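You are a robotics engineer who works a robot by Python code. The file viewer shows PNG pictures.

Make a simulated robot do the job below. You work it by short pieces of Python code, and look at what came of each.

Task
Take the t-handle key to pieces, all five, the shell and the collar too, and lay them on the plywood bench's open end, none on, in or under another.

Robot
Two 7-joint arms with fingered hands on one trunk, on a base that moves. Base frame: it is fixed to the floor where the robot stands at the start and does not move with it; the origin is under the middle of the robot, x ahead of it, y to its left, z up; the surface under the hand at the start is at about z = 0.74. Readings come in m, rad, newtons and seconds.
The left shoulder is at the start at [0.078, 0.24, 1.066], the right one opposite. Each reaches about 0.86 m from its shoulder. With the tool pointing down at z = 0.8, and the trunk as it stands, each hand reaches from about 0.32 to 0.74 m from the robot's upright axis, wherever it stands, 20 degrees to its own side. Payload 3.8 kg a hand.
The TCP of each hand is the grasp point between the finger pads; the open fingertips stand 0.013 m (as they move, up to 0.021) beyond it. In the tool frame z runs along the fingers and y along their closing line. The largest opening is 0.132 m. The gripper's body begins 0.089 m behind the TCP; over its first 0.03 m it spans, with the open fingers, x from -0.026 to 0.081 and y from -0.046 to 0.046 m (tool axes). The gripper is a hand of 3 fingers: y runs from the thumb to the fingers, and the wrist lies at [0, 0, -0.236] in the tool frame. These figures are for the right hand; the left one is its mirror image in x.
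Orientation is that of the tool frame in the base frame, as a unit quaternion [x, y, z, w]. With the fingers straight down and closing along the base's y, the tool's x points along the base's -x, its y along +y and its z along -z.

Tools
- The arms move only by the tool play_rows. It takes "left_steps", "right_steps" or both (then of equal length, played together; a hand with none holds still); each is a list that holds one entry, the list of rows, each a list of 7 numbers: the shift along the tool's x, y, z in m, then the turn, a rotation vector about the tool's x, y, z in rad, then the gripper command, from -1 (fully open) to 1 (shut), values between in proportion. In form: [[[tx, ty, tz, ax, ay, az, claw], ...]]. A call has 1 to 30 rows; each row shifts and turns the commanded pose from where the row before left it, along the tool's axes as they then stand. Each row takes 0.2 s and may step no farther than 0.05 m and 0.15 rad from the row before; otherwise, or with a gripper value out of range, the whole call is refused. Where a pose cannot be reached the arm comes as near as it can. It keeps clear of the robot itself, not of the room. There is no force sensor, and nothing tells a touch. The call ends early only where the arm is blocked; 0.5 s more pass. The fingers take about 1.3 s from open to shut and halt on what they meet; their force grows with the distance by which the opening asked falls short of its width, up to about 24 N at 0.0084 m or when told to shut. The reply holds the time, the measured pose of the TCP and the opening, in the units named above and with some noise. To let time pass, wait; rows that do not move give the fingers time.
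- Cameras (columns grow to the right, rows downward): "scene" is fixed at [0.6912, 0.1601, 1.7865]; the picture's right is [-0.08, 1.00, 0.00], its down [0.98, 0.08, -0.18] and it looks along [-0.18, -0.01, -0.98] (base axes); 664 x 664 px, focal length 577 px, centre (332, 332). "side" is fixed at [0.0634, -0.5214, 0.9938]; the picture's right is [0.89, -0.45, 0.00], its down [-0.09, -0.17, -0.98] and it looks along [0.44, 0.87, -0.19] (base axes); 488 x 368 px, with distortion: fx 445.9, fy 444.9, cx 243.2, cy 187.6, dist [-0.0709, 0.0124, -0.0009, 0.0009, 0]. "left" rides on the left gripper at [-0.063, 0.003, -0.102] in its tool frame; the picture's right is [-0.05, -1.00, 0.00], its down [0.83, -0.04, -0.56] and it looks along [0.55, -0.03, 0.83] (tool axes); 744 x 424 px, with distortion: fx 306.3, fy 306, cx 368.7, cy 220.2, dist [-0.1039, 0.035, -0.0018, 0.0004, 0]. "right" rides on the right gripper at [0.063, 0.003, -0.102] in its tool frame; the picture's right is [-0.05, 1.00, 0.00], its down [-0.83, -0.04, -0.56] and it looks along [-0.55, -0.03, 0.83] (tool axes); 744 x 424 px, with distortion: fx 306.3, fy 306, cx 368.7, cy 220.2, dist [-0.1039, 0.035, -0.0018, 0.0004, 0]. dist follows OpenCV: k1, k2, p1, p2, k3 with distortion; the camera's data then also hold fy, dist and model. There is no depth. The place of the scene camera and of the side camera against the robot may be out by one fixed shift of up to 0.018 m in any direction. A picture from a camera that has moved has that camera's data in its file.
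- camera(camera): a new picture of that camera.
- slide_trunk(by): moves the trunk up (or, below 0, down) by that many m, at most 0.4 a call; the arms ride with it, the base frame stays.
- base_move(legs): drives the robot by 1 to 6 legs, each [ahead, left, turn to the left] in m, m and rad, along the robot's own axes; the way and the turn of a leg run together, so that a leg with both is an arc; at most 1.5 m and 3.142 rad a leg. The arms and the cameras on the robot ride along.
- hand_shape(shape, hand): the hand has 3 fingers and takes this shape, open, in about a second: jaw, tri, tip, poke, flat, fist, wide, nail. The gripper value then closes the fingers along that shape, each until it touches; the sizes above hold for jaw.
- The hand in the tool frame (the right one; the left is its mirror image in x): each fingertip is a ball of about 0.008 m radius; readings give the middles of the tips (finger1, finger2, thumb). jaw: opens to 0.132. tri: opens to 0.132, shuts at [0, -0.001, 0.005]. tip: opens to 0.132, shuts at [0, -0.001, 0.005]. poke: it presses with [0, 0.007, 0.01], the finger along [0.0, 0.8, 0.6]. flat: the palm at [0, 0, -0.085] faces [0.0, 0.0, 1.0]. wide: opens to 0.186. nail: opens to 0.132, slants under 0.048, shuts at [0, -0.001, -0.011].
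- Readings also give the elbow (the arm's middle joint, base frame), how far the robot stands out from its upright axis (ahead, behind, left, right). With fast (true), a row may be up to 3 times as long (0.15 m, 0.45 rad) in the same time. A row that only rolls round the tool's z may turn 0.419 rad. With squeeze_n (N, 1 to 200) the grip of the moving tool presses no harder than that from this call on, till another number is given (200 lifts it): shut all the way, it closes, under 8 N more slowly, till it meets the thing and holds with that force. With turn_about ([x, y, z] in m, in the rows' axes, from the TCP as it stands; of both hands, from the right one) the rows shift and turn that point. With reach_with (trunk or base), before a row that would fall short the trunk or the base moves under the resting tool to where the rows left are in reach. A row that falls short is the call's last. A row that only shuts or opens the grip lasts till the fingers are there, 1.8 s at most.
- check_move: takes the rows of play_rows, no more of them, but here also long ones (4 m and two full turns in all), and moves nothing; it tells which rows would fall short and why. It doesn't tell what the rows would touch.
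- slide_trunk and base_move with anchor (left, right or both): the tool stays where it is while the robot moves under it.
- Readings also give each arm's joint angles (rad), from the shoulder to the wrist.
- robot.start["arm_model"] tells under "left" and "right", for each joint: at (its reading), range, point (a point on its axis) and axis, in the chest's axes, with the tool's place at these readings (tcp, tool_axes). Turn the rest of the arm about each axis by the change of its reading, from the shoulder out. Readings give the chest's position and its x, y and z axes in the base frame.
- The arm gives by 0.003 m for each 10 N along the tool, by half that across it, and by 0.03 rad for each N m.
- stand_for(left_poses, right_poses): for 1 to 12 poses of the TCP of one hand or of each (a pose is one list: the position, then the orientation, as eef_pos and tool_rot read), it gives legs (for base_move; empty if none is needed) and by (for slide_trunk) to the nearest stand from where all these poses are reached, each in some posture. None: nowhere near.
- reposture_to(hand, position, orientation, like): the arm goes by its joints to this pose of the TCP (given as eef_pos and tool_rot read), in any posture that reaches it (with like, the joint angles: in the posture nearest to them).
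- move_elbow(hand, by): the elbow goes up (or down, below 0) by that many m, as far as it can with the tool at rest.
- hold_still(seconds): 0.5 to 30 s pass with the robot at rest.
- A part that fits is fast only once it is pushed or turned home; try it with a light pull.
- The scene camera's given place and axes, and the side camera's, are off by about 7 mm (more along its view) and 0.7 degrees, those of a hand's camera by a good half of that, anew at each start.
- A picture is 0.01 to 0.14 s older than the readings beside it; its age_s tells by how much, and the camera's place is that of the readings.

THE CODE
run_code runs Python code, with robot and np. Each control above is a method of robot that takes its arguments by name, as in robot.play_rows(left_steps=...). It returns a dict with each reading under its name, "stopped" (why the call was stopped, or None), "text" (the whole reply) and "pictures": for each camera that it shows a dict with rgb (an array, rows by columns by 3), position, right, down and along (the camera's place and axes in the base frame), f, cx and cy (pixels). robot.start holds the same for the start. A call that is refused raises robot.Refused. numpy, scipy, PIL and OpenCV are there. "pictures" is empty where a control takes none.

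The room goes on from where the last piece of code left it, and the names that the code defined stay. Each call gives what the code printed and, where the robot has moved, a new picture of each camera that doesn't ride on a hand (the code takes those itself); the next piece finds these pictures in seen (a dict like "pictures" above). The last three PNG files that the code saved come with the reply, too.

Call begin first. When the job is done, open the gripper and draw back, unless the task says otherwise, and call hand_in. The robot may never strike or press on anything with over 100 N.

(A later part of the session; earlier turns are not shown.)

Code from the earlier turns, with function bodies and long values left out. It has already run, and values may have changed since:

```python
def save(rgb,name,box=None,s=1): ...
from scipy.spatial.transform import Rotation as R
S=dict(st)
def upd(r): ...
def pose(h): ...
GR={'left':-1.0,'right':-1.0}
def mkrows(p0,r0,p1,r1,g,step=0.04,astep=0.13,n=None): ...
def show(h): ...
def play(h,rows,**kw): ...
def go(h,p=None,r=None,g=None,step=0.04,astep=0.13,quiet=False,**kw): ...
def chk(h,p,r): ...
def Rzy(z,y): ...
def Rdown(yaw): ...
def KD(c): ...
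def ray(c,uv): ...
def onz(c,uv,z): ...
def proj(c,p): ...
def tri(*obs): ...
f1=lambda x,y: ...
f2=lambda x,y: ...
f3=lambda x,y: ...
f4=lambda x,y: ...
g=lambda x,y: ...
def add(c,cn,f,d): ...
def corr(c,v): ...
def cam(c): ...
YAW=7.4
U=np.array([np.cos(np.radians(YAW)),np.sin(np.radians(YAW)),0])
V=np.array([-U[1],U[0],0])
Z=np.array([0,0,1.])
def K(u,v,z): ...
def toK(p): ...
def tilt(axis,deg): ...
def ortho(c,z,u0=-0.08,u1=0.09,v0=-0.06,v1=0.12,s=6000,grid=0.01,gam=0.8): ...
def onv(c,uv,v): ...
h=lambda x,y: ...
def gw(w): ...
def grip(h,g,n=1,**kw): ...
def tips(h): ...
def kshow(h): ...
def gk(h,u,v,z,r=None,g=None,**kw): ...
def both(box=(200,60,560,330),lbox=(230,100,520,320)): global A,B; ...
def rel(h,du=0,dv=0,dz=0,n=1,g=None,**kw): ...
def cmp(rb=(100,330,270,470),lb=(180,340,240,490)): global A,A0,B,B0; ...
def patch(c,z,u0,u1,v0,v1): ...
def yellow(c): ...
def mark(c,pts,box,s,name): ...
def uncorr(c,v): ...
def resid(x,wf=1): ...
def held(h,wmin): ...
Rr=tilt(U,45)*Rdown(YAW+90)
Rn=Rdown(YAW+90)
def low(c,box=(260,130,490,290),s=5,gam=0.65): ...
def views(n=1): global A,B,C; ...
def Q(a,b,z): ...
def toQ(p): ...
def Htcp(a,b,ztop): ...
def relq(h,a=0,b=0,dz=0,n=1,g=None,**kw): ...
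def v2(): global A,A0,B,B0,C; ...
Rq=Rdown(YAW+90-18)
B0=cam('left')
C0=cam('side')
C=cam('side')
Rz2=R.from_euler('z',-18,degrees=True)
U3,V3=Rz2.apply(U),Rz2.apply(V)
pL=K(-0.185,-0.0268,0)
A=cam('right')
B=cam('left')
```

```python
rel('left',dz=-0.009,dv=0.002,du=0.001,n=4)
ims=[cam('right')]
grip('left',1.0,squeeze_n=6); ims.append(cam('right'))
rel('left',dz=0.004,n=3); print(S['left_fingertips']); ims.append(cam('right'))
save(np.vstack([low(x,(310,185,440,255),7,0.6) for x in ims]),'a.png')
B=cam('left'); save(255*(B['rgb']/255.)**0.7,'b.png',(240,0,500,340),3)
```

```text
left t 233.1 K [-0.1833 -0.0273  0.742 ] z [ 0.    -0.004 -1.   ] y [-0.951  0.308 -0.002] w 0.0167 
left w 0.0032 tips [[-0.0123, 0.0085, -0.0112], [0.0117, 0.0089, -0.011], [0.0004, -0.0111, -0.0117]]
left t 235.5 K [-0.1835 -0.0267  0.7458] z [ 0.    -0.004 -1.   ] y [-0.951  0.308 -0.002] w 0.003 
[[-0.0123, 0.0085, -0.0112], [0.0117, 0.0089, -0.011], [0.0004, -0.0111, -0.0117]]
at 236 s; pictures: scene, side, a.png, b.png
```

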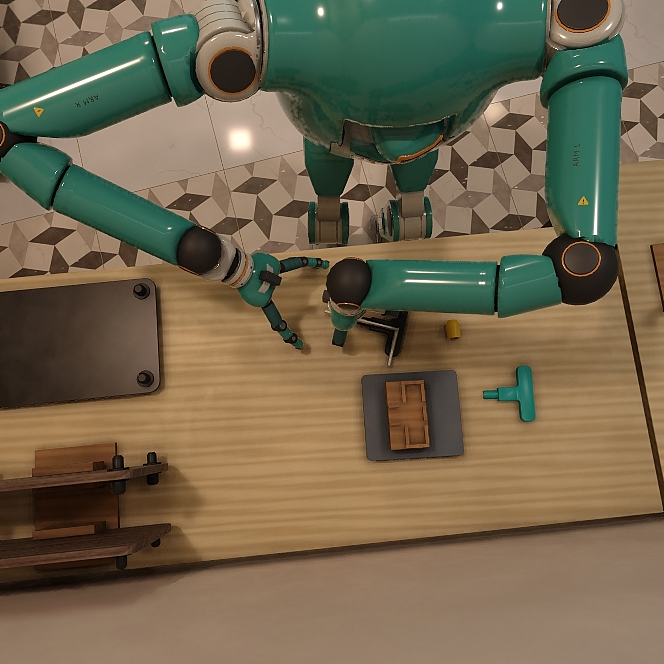

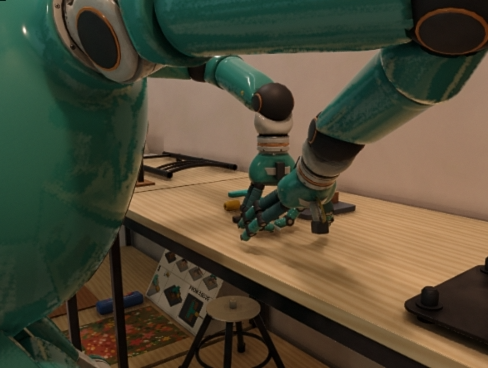

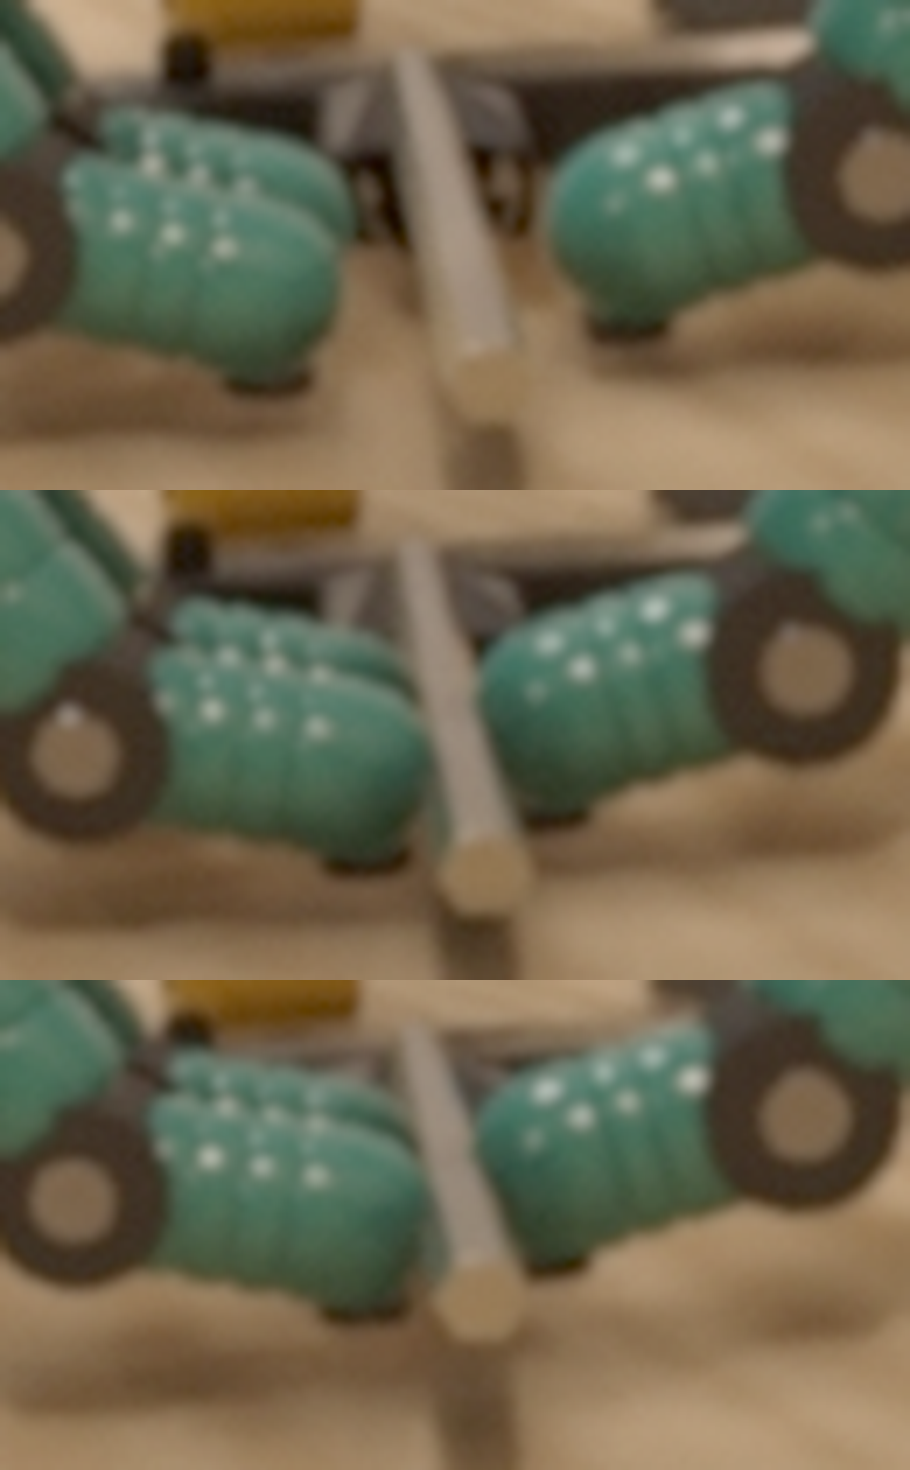

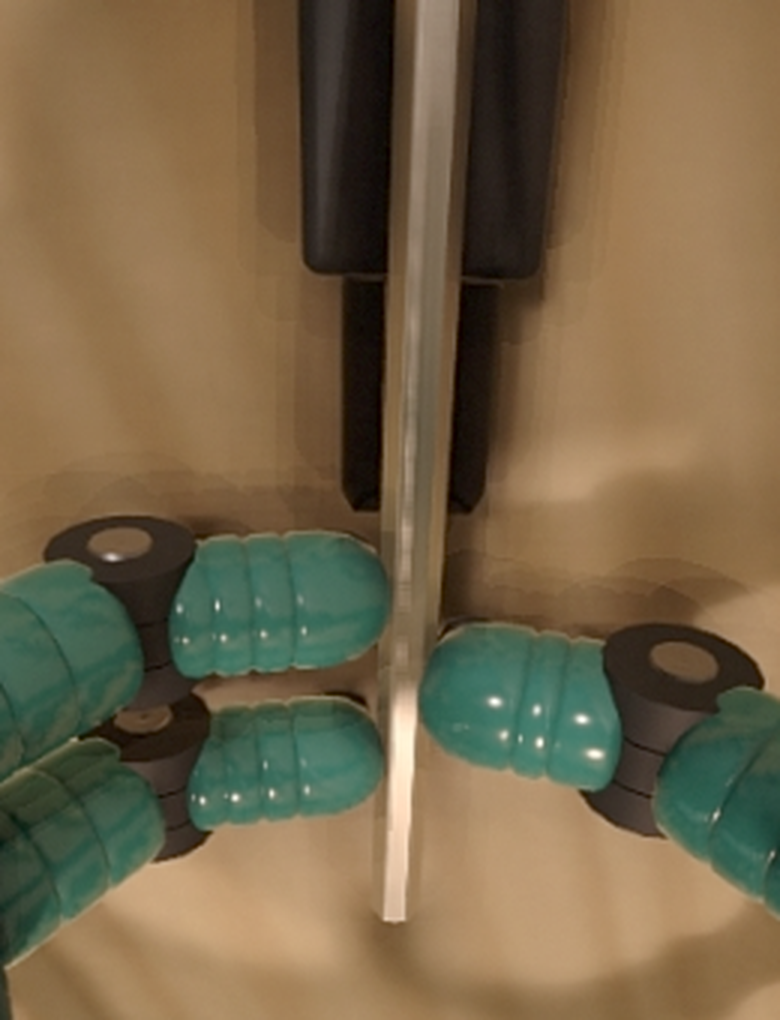

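```python
B0=B; A0=ims[-1]; C0=cam('scene')
rel('left',dz=0.005,n=3); print(S['left_fingertips'])
B=cam('left'); A=cam('right')
save(np.hstack([255*(x['rgb'][0:330,280:470]/255.)**0.7 for x in (B0,B)]),'b.png',None,3.2)
save(np.vstack([low(x,(300,175,450,255),7,0.6) for x in (A0,A)]),'a.png')
```

```text
left t 236.4 K [-0.1841 -0.0259  0.7493] z [-0.002  0.006 -1.   ] y [-0.951  0.309  0.003] w 0.003 
[[-0.0123, 0.0085, -0.0112], [0.0117, 0.0089, -0.011], [0.0004, -0.0111, -0.0117]]
at 236 s; pictures: scene, side, b.png, a.png
```

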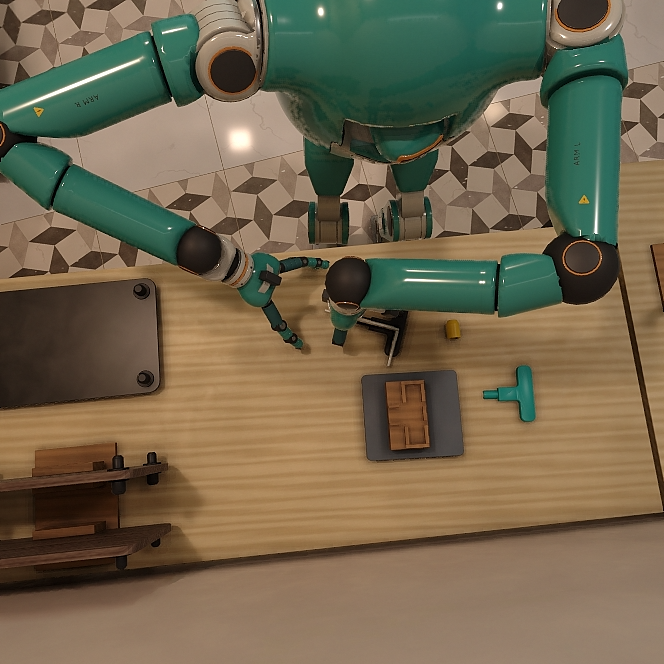

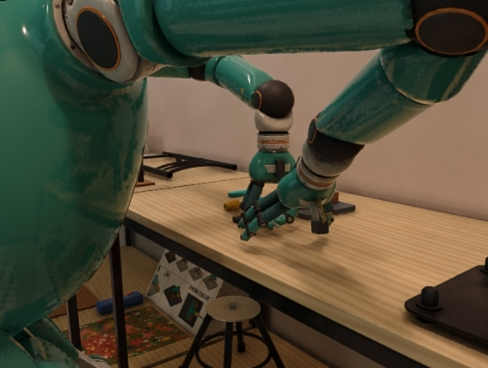

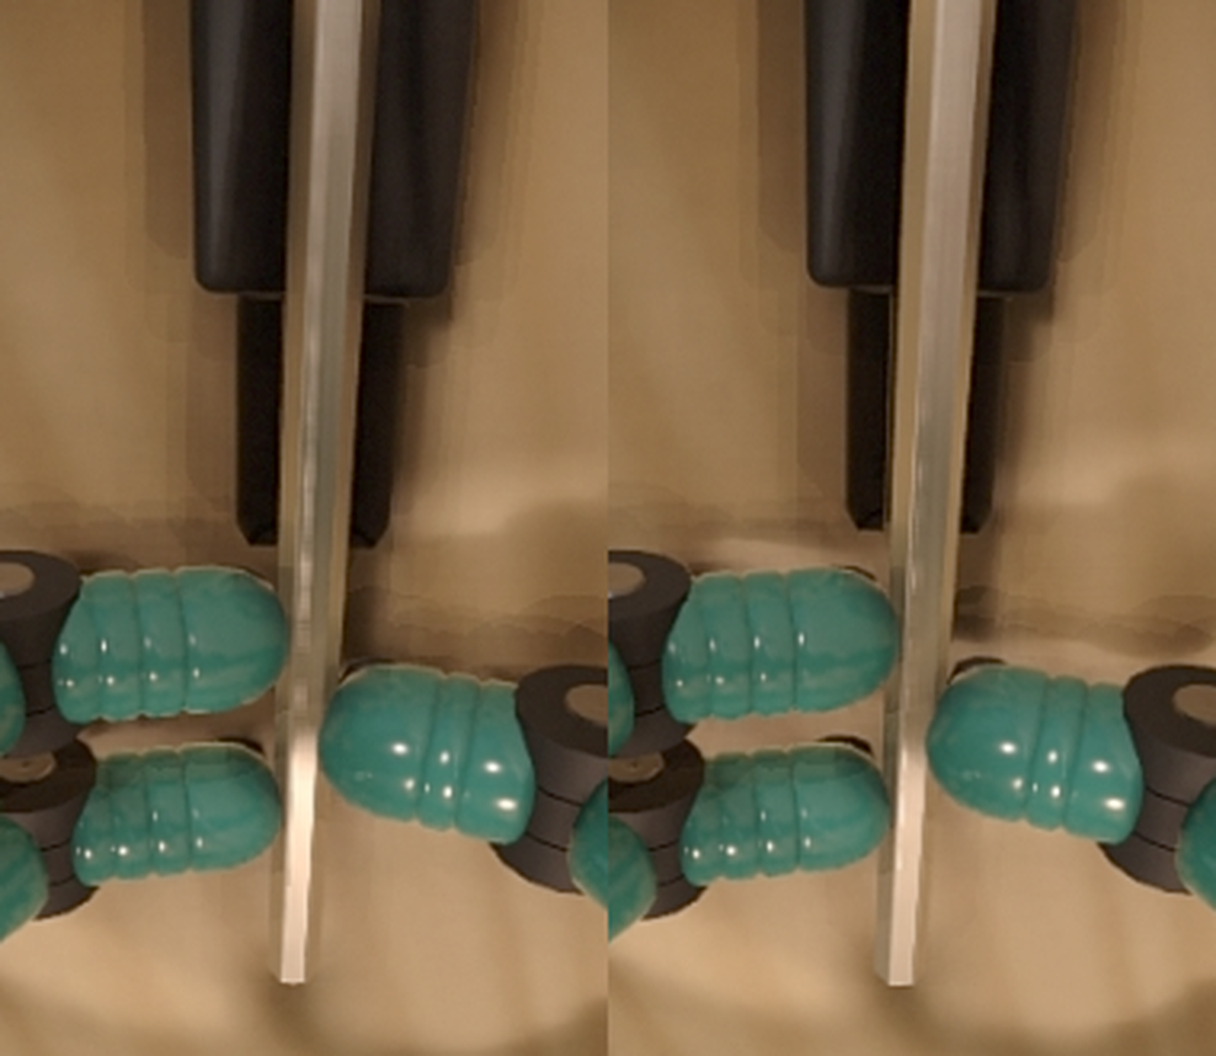

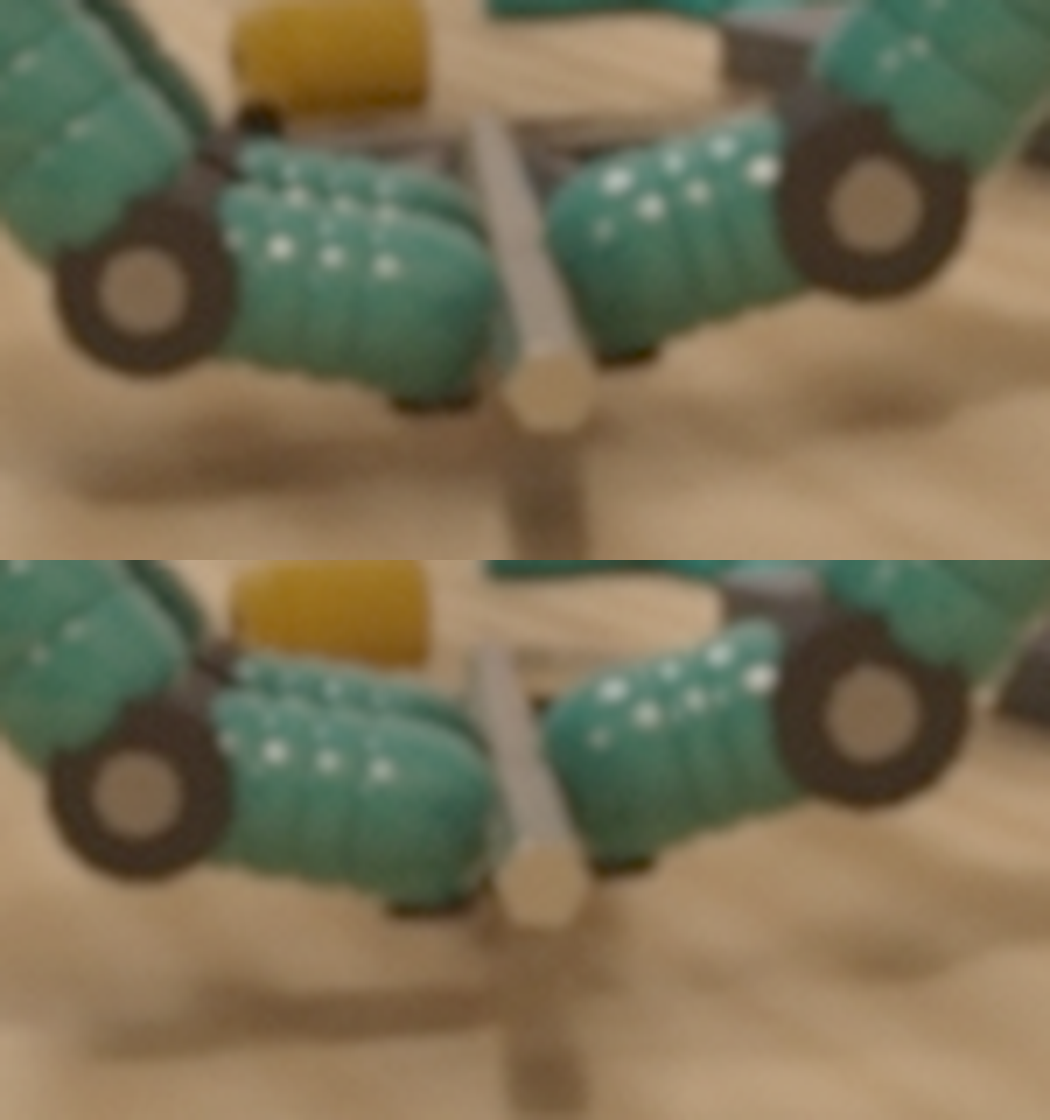

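```python
chk('left',K(-0.24,0.125,0.742),Rn)
rel('left',dz=0.018,n=4); held('left',0.0015)
gk('left',-0.24,0.125,0.767,Rn,step=0.02,astep=0.05); print(S['left_fingertips'])
B=cam('left'); C=cam('side'); save(255*(B['rgb']/255.)**0.8,'b.png',None,1.6); save(C['rgb'],'c.png',(160,170,280,250),9)
```

```text
every row is in reach
left fingertips at the last pose, as now bent (base frame): [[0.396, 0.323, 0.753], [0.399, 0.299, 0.753], [0.417, 0.314, 0.754]]
left t 237.5 K [-0.183  -0.026   0.7677] z [-0.002  0.003 -1.   ] y [-0.951  0.309  0.003] w 0.0023 
left t 239.9 K [-0.2403  0.1254  0.768 ] z [ 0.     0.003 -1.   ] y [-1.  0. -0.] w 0.0026 
[[-0.0115, 0.0079, -0.0119], [0.0117, 0.009, -0.0105], [0.0004, -0.0111, -0.0117]]
at 240 s; pictures: scene, side, b.png, c.png
```

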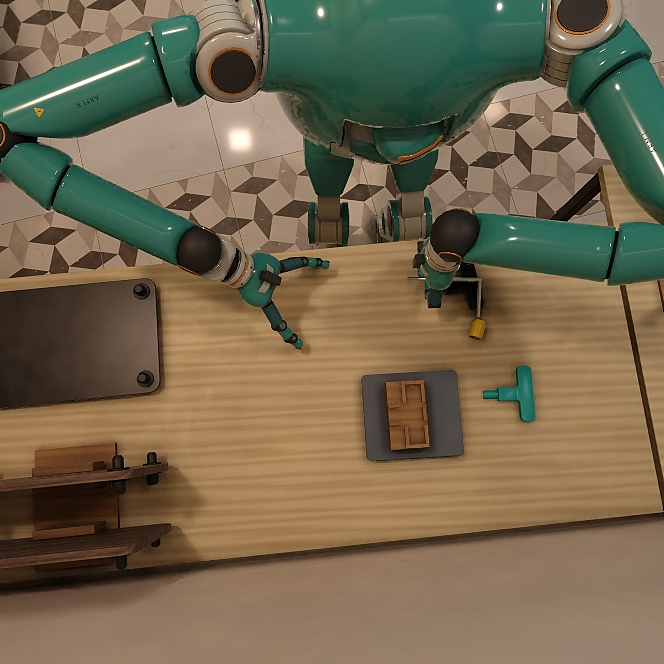

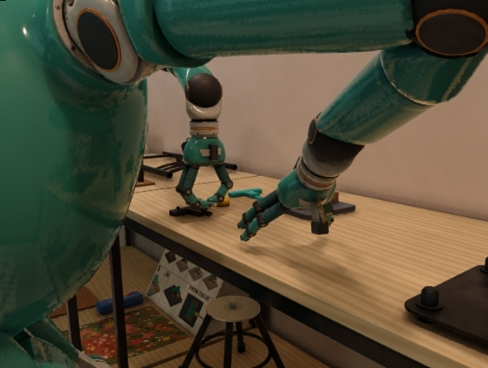

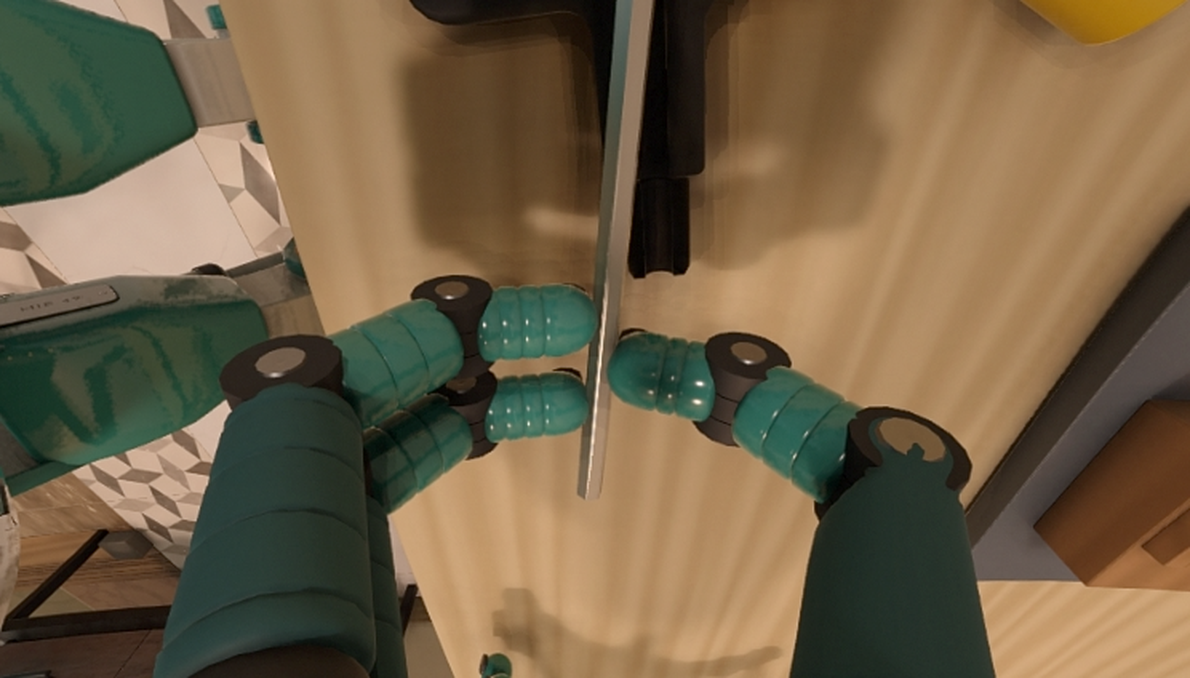

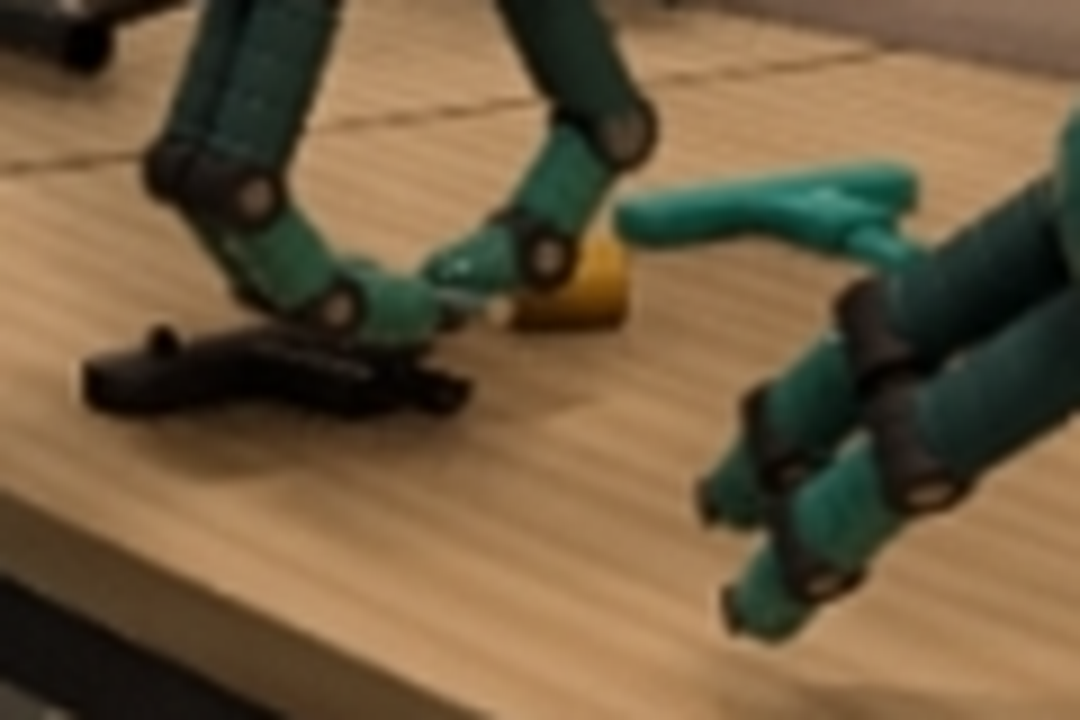

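```python
SC=cam('scene'); A=cam('right')
save(255*(SC['rgb']/255.)**0.65,'a.png',(395,235,515,355),9)
save(low(A,(250,130,450,260),6,0.6),'b.png')
```

```text
at 240 s; pictures: a.png, b.png
```

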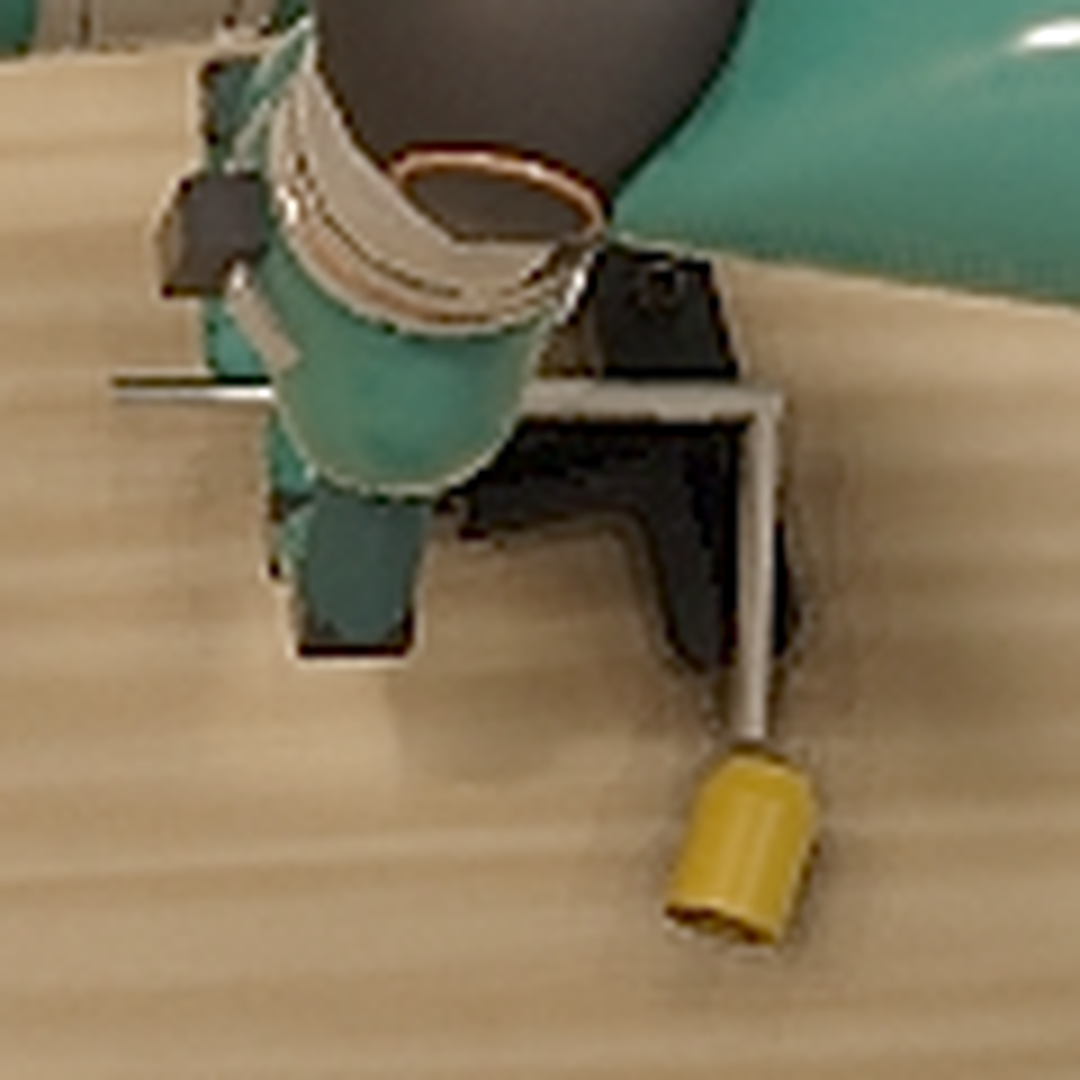

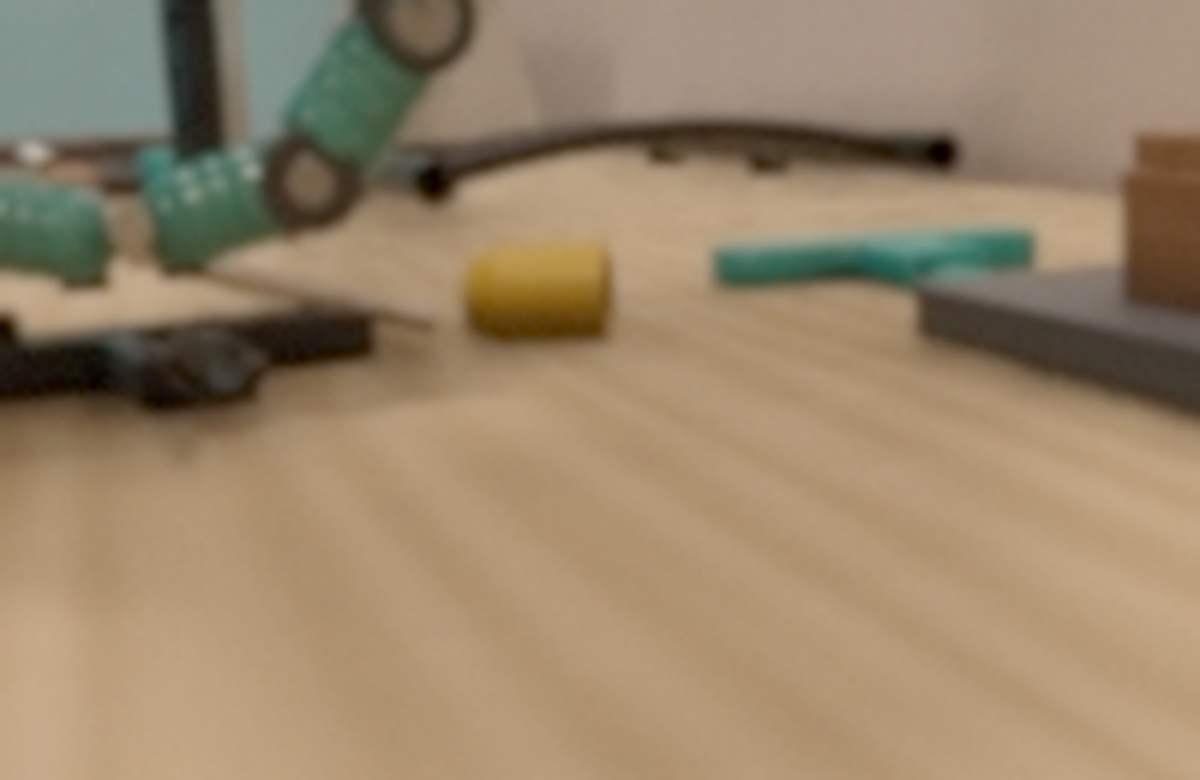

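```python
go('right',pL-0.14*V3+0.79*Z+0.03*U,Rr,step=0.02)
rel('left',dz=0.04,n=8); print(S['left_fingertips'])
SC=cam('scene'); A=cam('right'); C=cam('side')
save(255*(SC['rgb']/255.)**0.65,'a.png',(395,235,515,355),8)
save(low(A,(250,120,450,250),6,0.6),'b.png'); save(C['rgb'],'c.png',(160,160,280,240),9)
```

```text
right t 241.2 p [0.4828 0.0347 0.7893] x [ 0.086 -0.708 -0.701] y [-0.992 -0.123  0.002] z [-0.087  0.695 -0.713] w 0.131 stop None
left t 243.2 K [-0.2397  0.1247  0.8076] z [-0.002 -0.001 -1.   ] y [-1.     0.003  0.002] w 0.002 
[[-0.0124, 0.0067, -0.0118], [0.0121, 0.0078, -0.0114], [0.0002, -0.0099, -0.0122]]
at 243 s; pictures: scene, side, a.png, b.png, c.png
```

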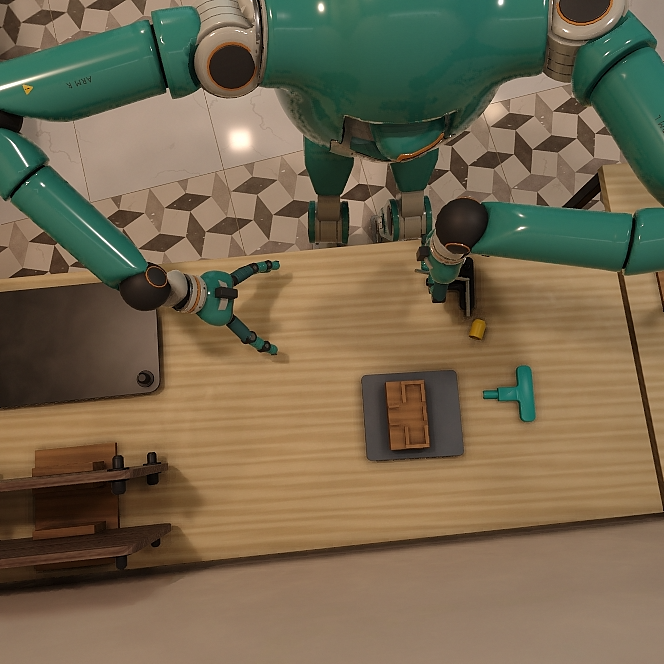

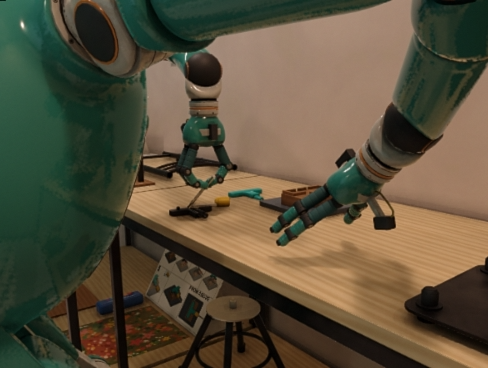

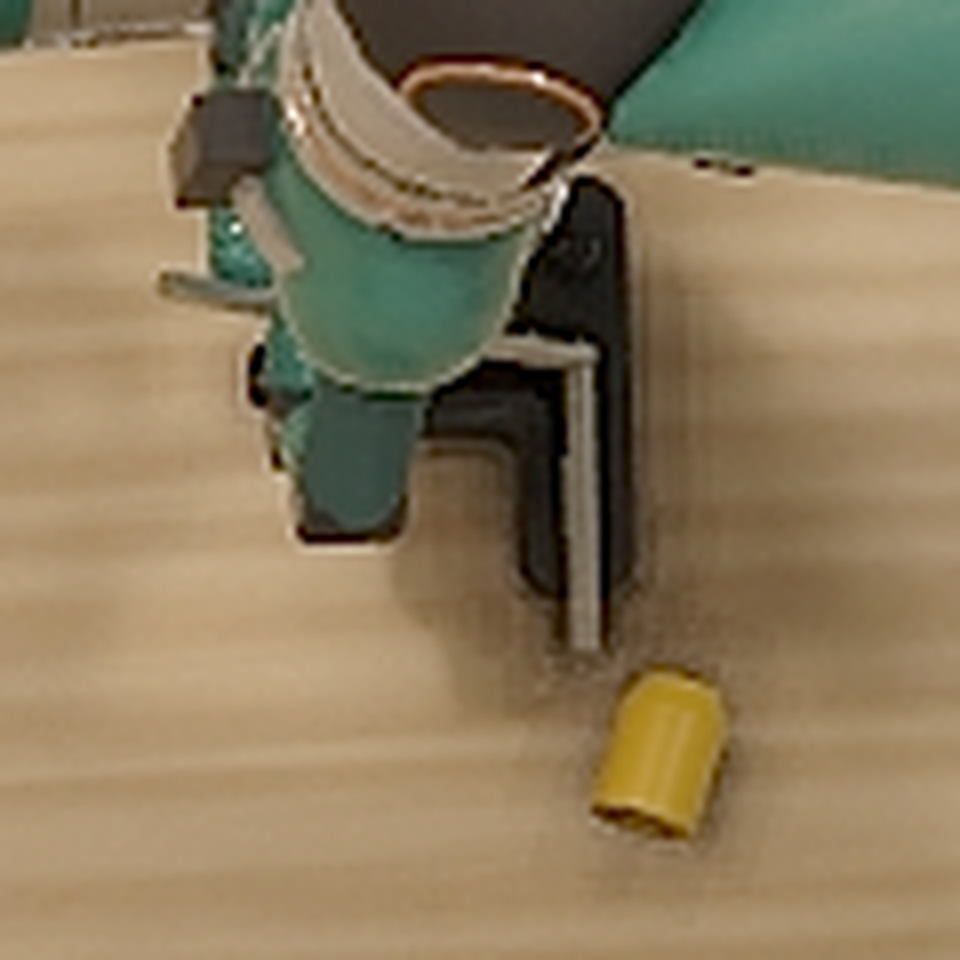

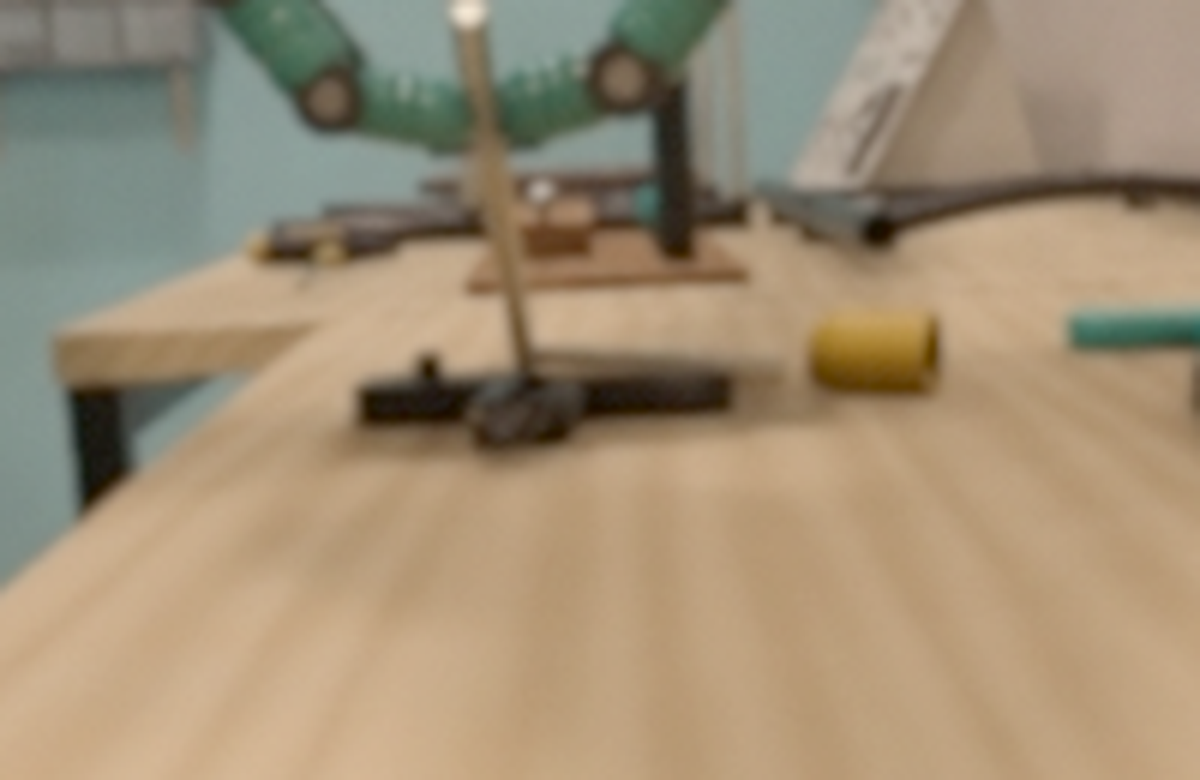

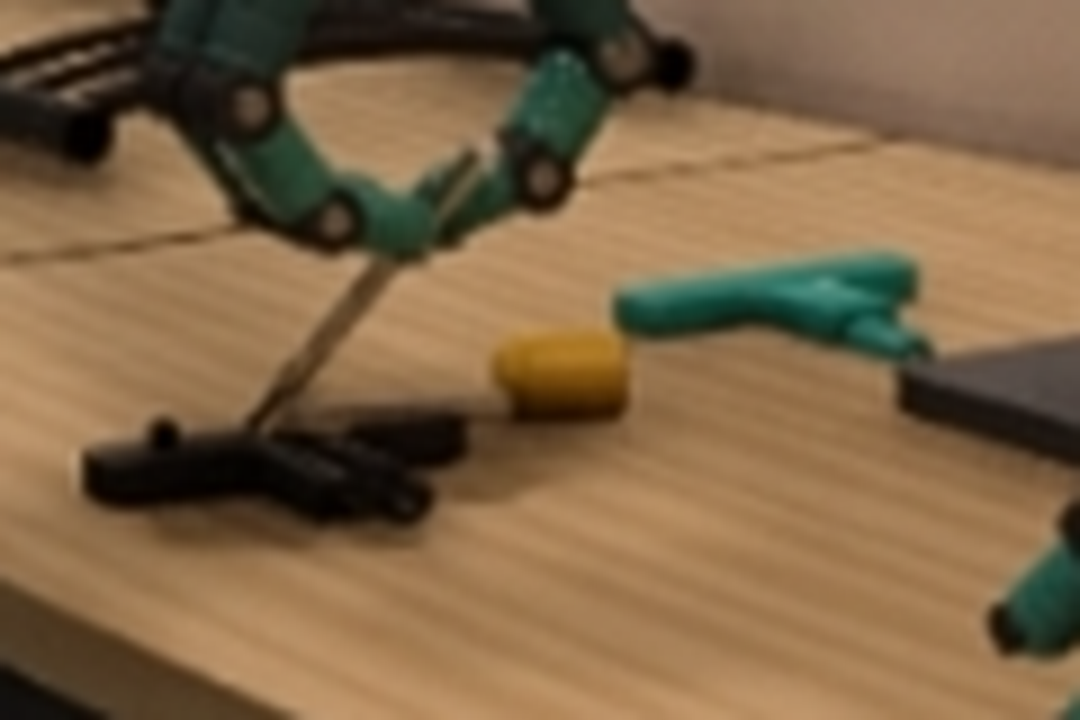

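```python
p,r=pose('left'); rows=[]
Lr=0.098; hs=np.linspace(0.0636,0.010,13); prev=None
for h_ in hs:
    cur=np.array([0,-np.sqrt(Lr**2-h_**2),h_])
    if prev is not None:
        d=cur-prev; rows.append([*map(float,r.inv().apply(d[1]*V+d[2]*Z+0.0004*U)),0,0,0,1.0])
    prev=cur
play('left',rows); kshow('left'); print(S['left_fingertips'])
SC=cam('scene'); A=cam('right'); B=cam('left')
save(255*(SC['rgb']/255.)**0.65,'a.png',(385,235,515,355),7)
save(low(A,(250,120,450,250),6,0.6),'b.png'); save(255*(B['rgb']/255.)**0.7,'c.png',(200,0,560,340),3)
```

```text
left t 246.1 K [-0.2355  0.1003  0.7535] z [ 0.  0. -1.] y [-1.     0.003  0.   ] w 0.0 
[[-0.012, 0.005, -0.0122], [0.0124, 0.0074, -0.0102], [0.0004, -0.0098, -0.0111]]
at 246 s; pictures: scene, side, a.png, b.png, c.png
```

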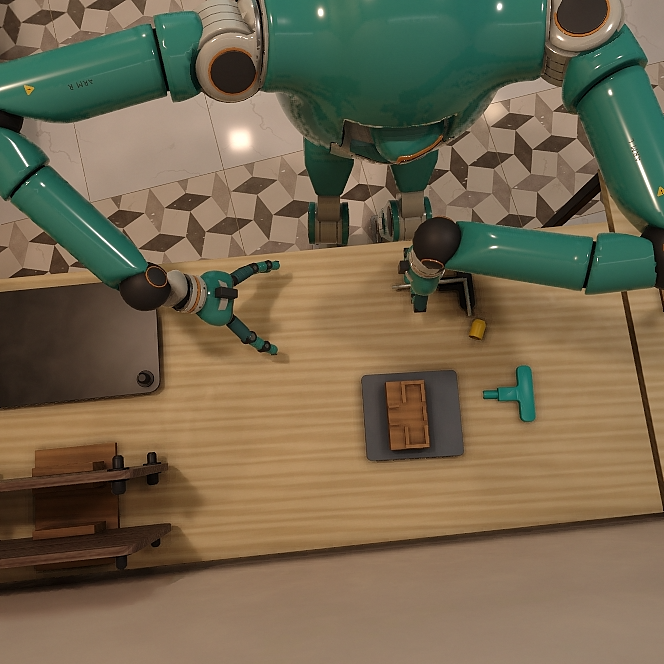

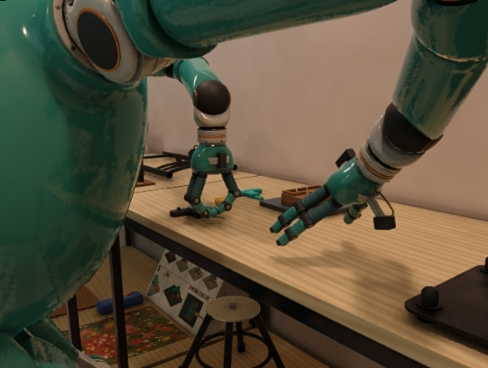

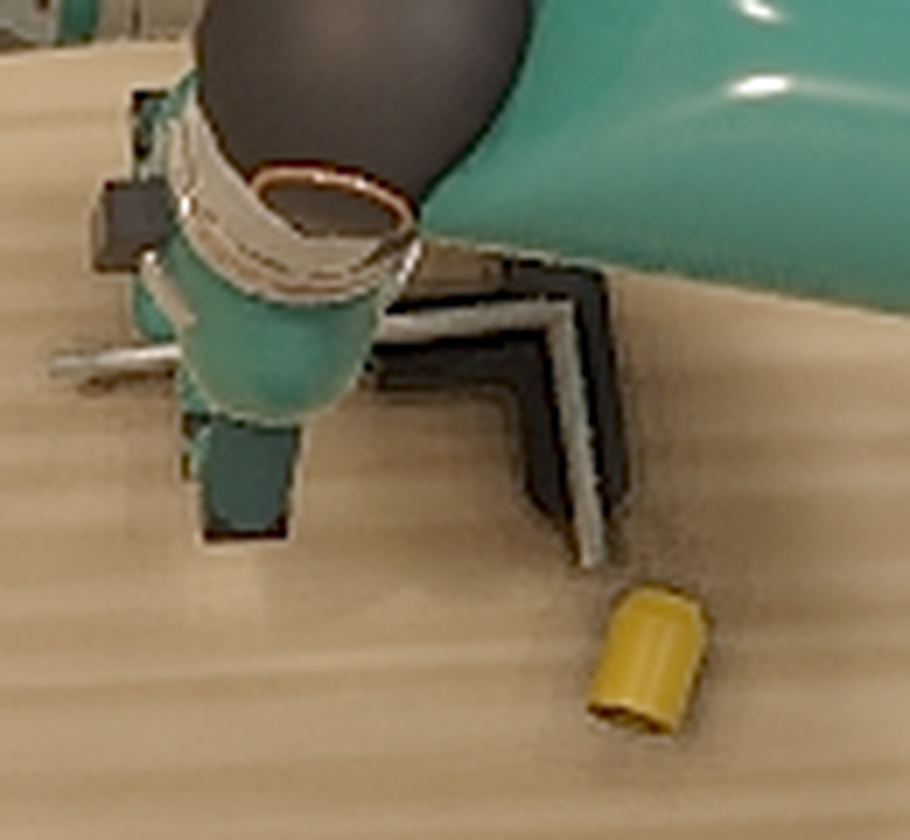

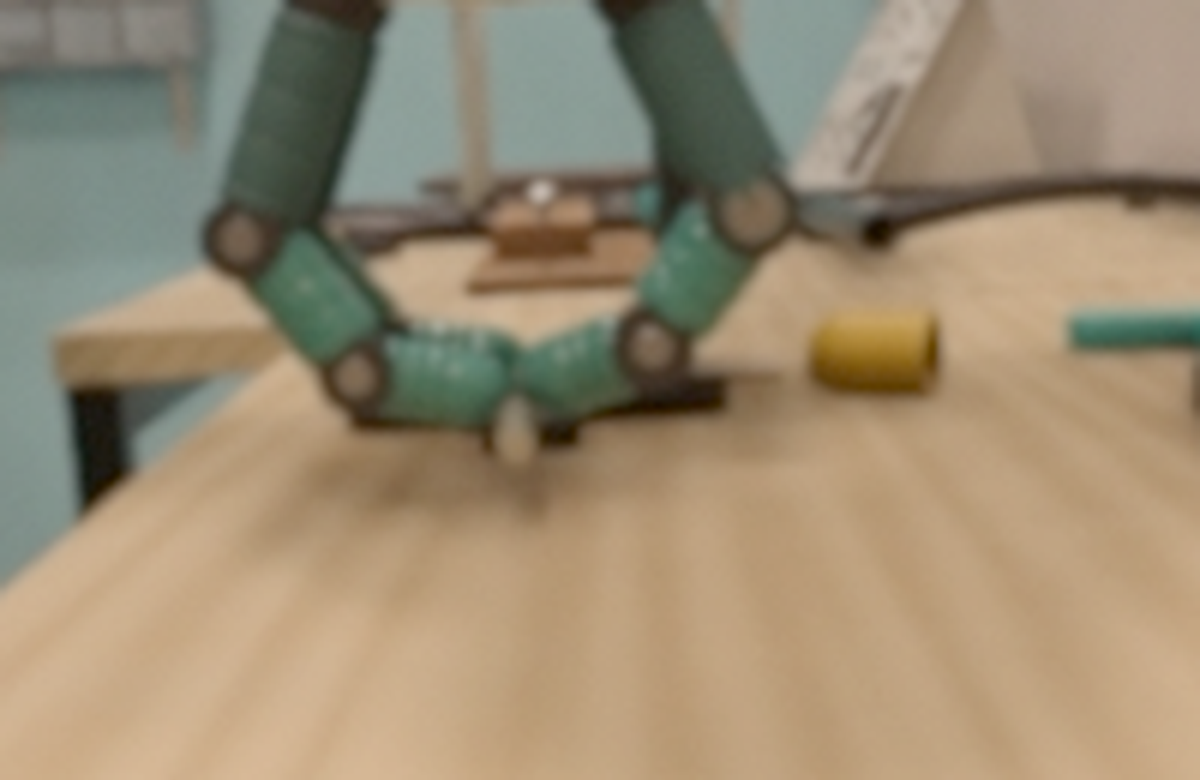

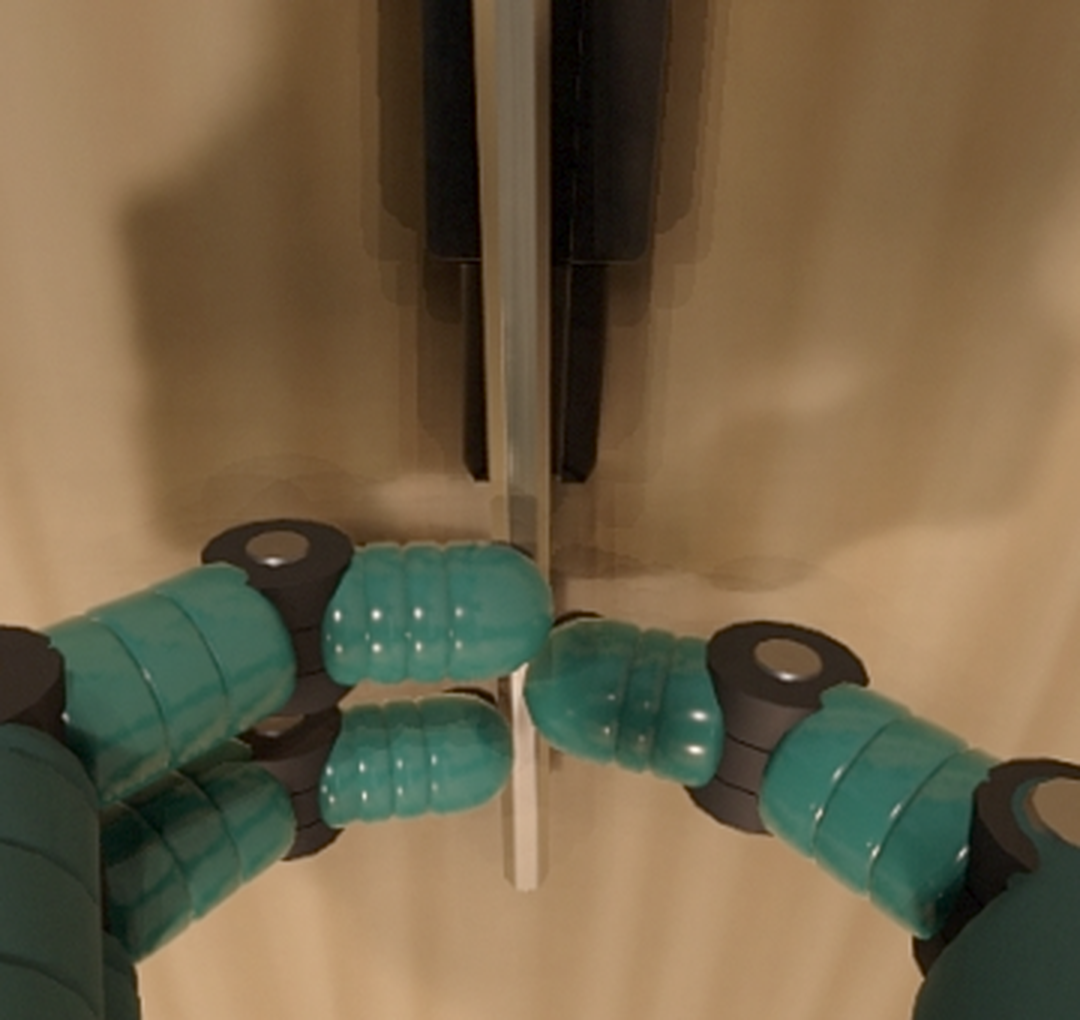

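```python
rel('left',dz=-0.004,n=2)
play('left',[[0,0,0,0,0,0,gw(w)] for w in (0.008,0.016,0.03)]); kshow('left')
rel('left',dz=0.05,n=4)
upd(robot.hand_shape(shape='jaw',hand='left')); GR['left']=-1
gk('left',-0.225,0.16,0.80,Rn); E1=cam('left')
gk('left',-0.26,0.19,0.785,Rn,step=0.02); E2=cam('left')
save(ortho(E1,0.757,-0.31,-0.13,0.05,0.24,gam=0.55),'a.png'); save(255*(E2['rgb']/255.)**0.45,'b.png',(240,40,540,280),4)
```

```text
left t 247.0 K [-0.2357  0.1009  0.7495] z [-0.001  0.004 -1.   ] y [-1.     0.     0.001] w 0.0 
left t 249.1 K [-0.2365  0.102   0.749 ] z [ 0.  0. -1.] y [-1.     0.002  0.   ] w 0.0288 
left t 250.4 K [-0.2354  0.1029  0.7985] z [ 0.  0. -1.] y [-1.     0.002  0.   ] w 0.0289 
left t 252.2 K [-0.2244  0.1577  0.8001] z [-0.    -0.003 -1.   ] y [-1.     0.002  0.   ] w 0.132 
left t 253.4 K [-0.2599  0.1918  0.7859] z [ 0.  0. -1.] y [-1.     0.002  0.   ] w 0.132
at 253 s; pictures: scene, side, a.png, b.png
```

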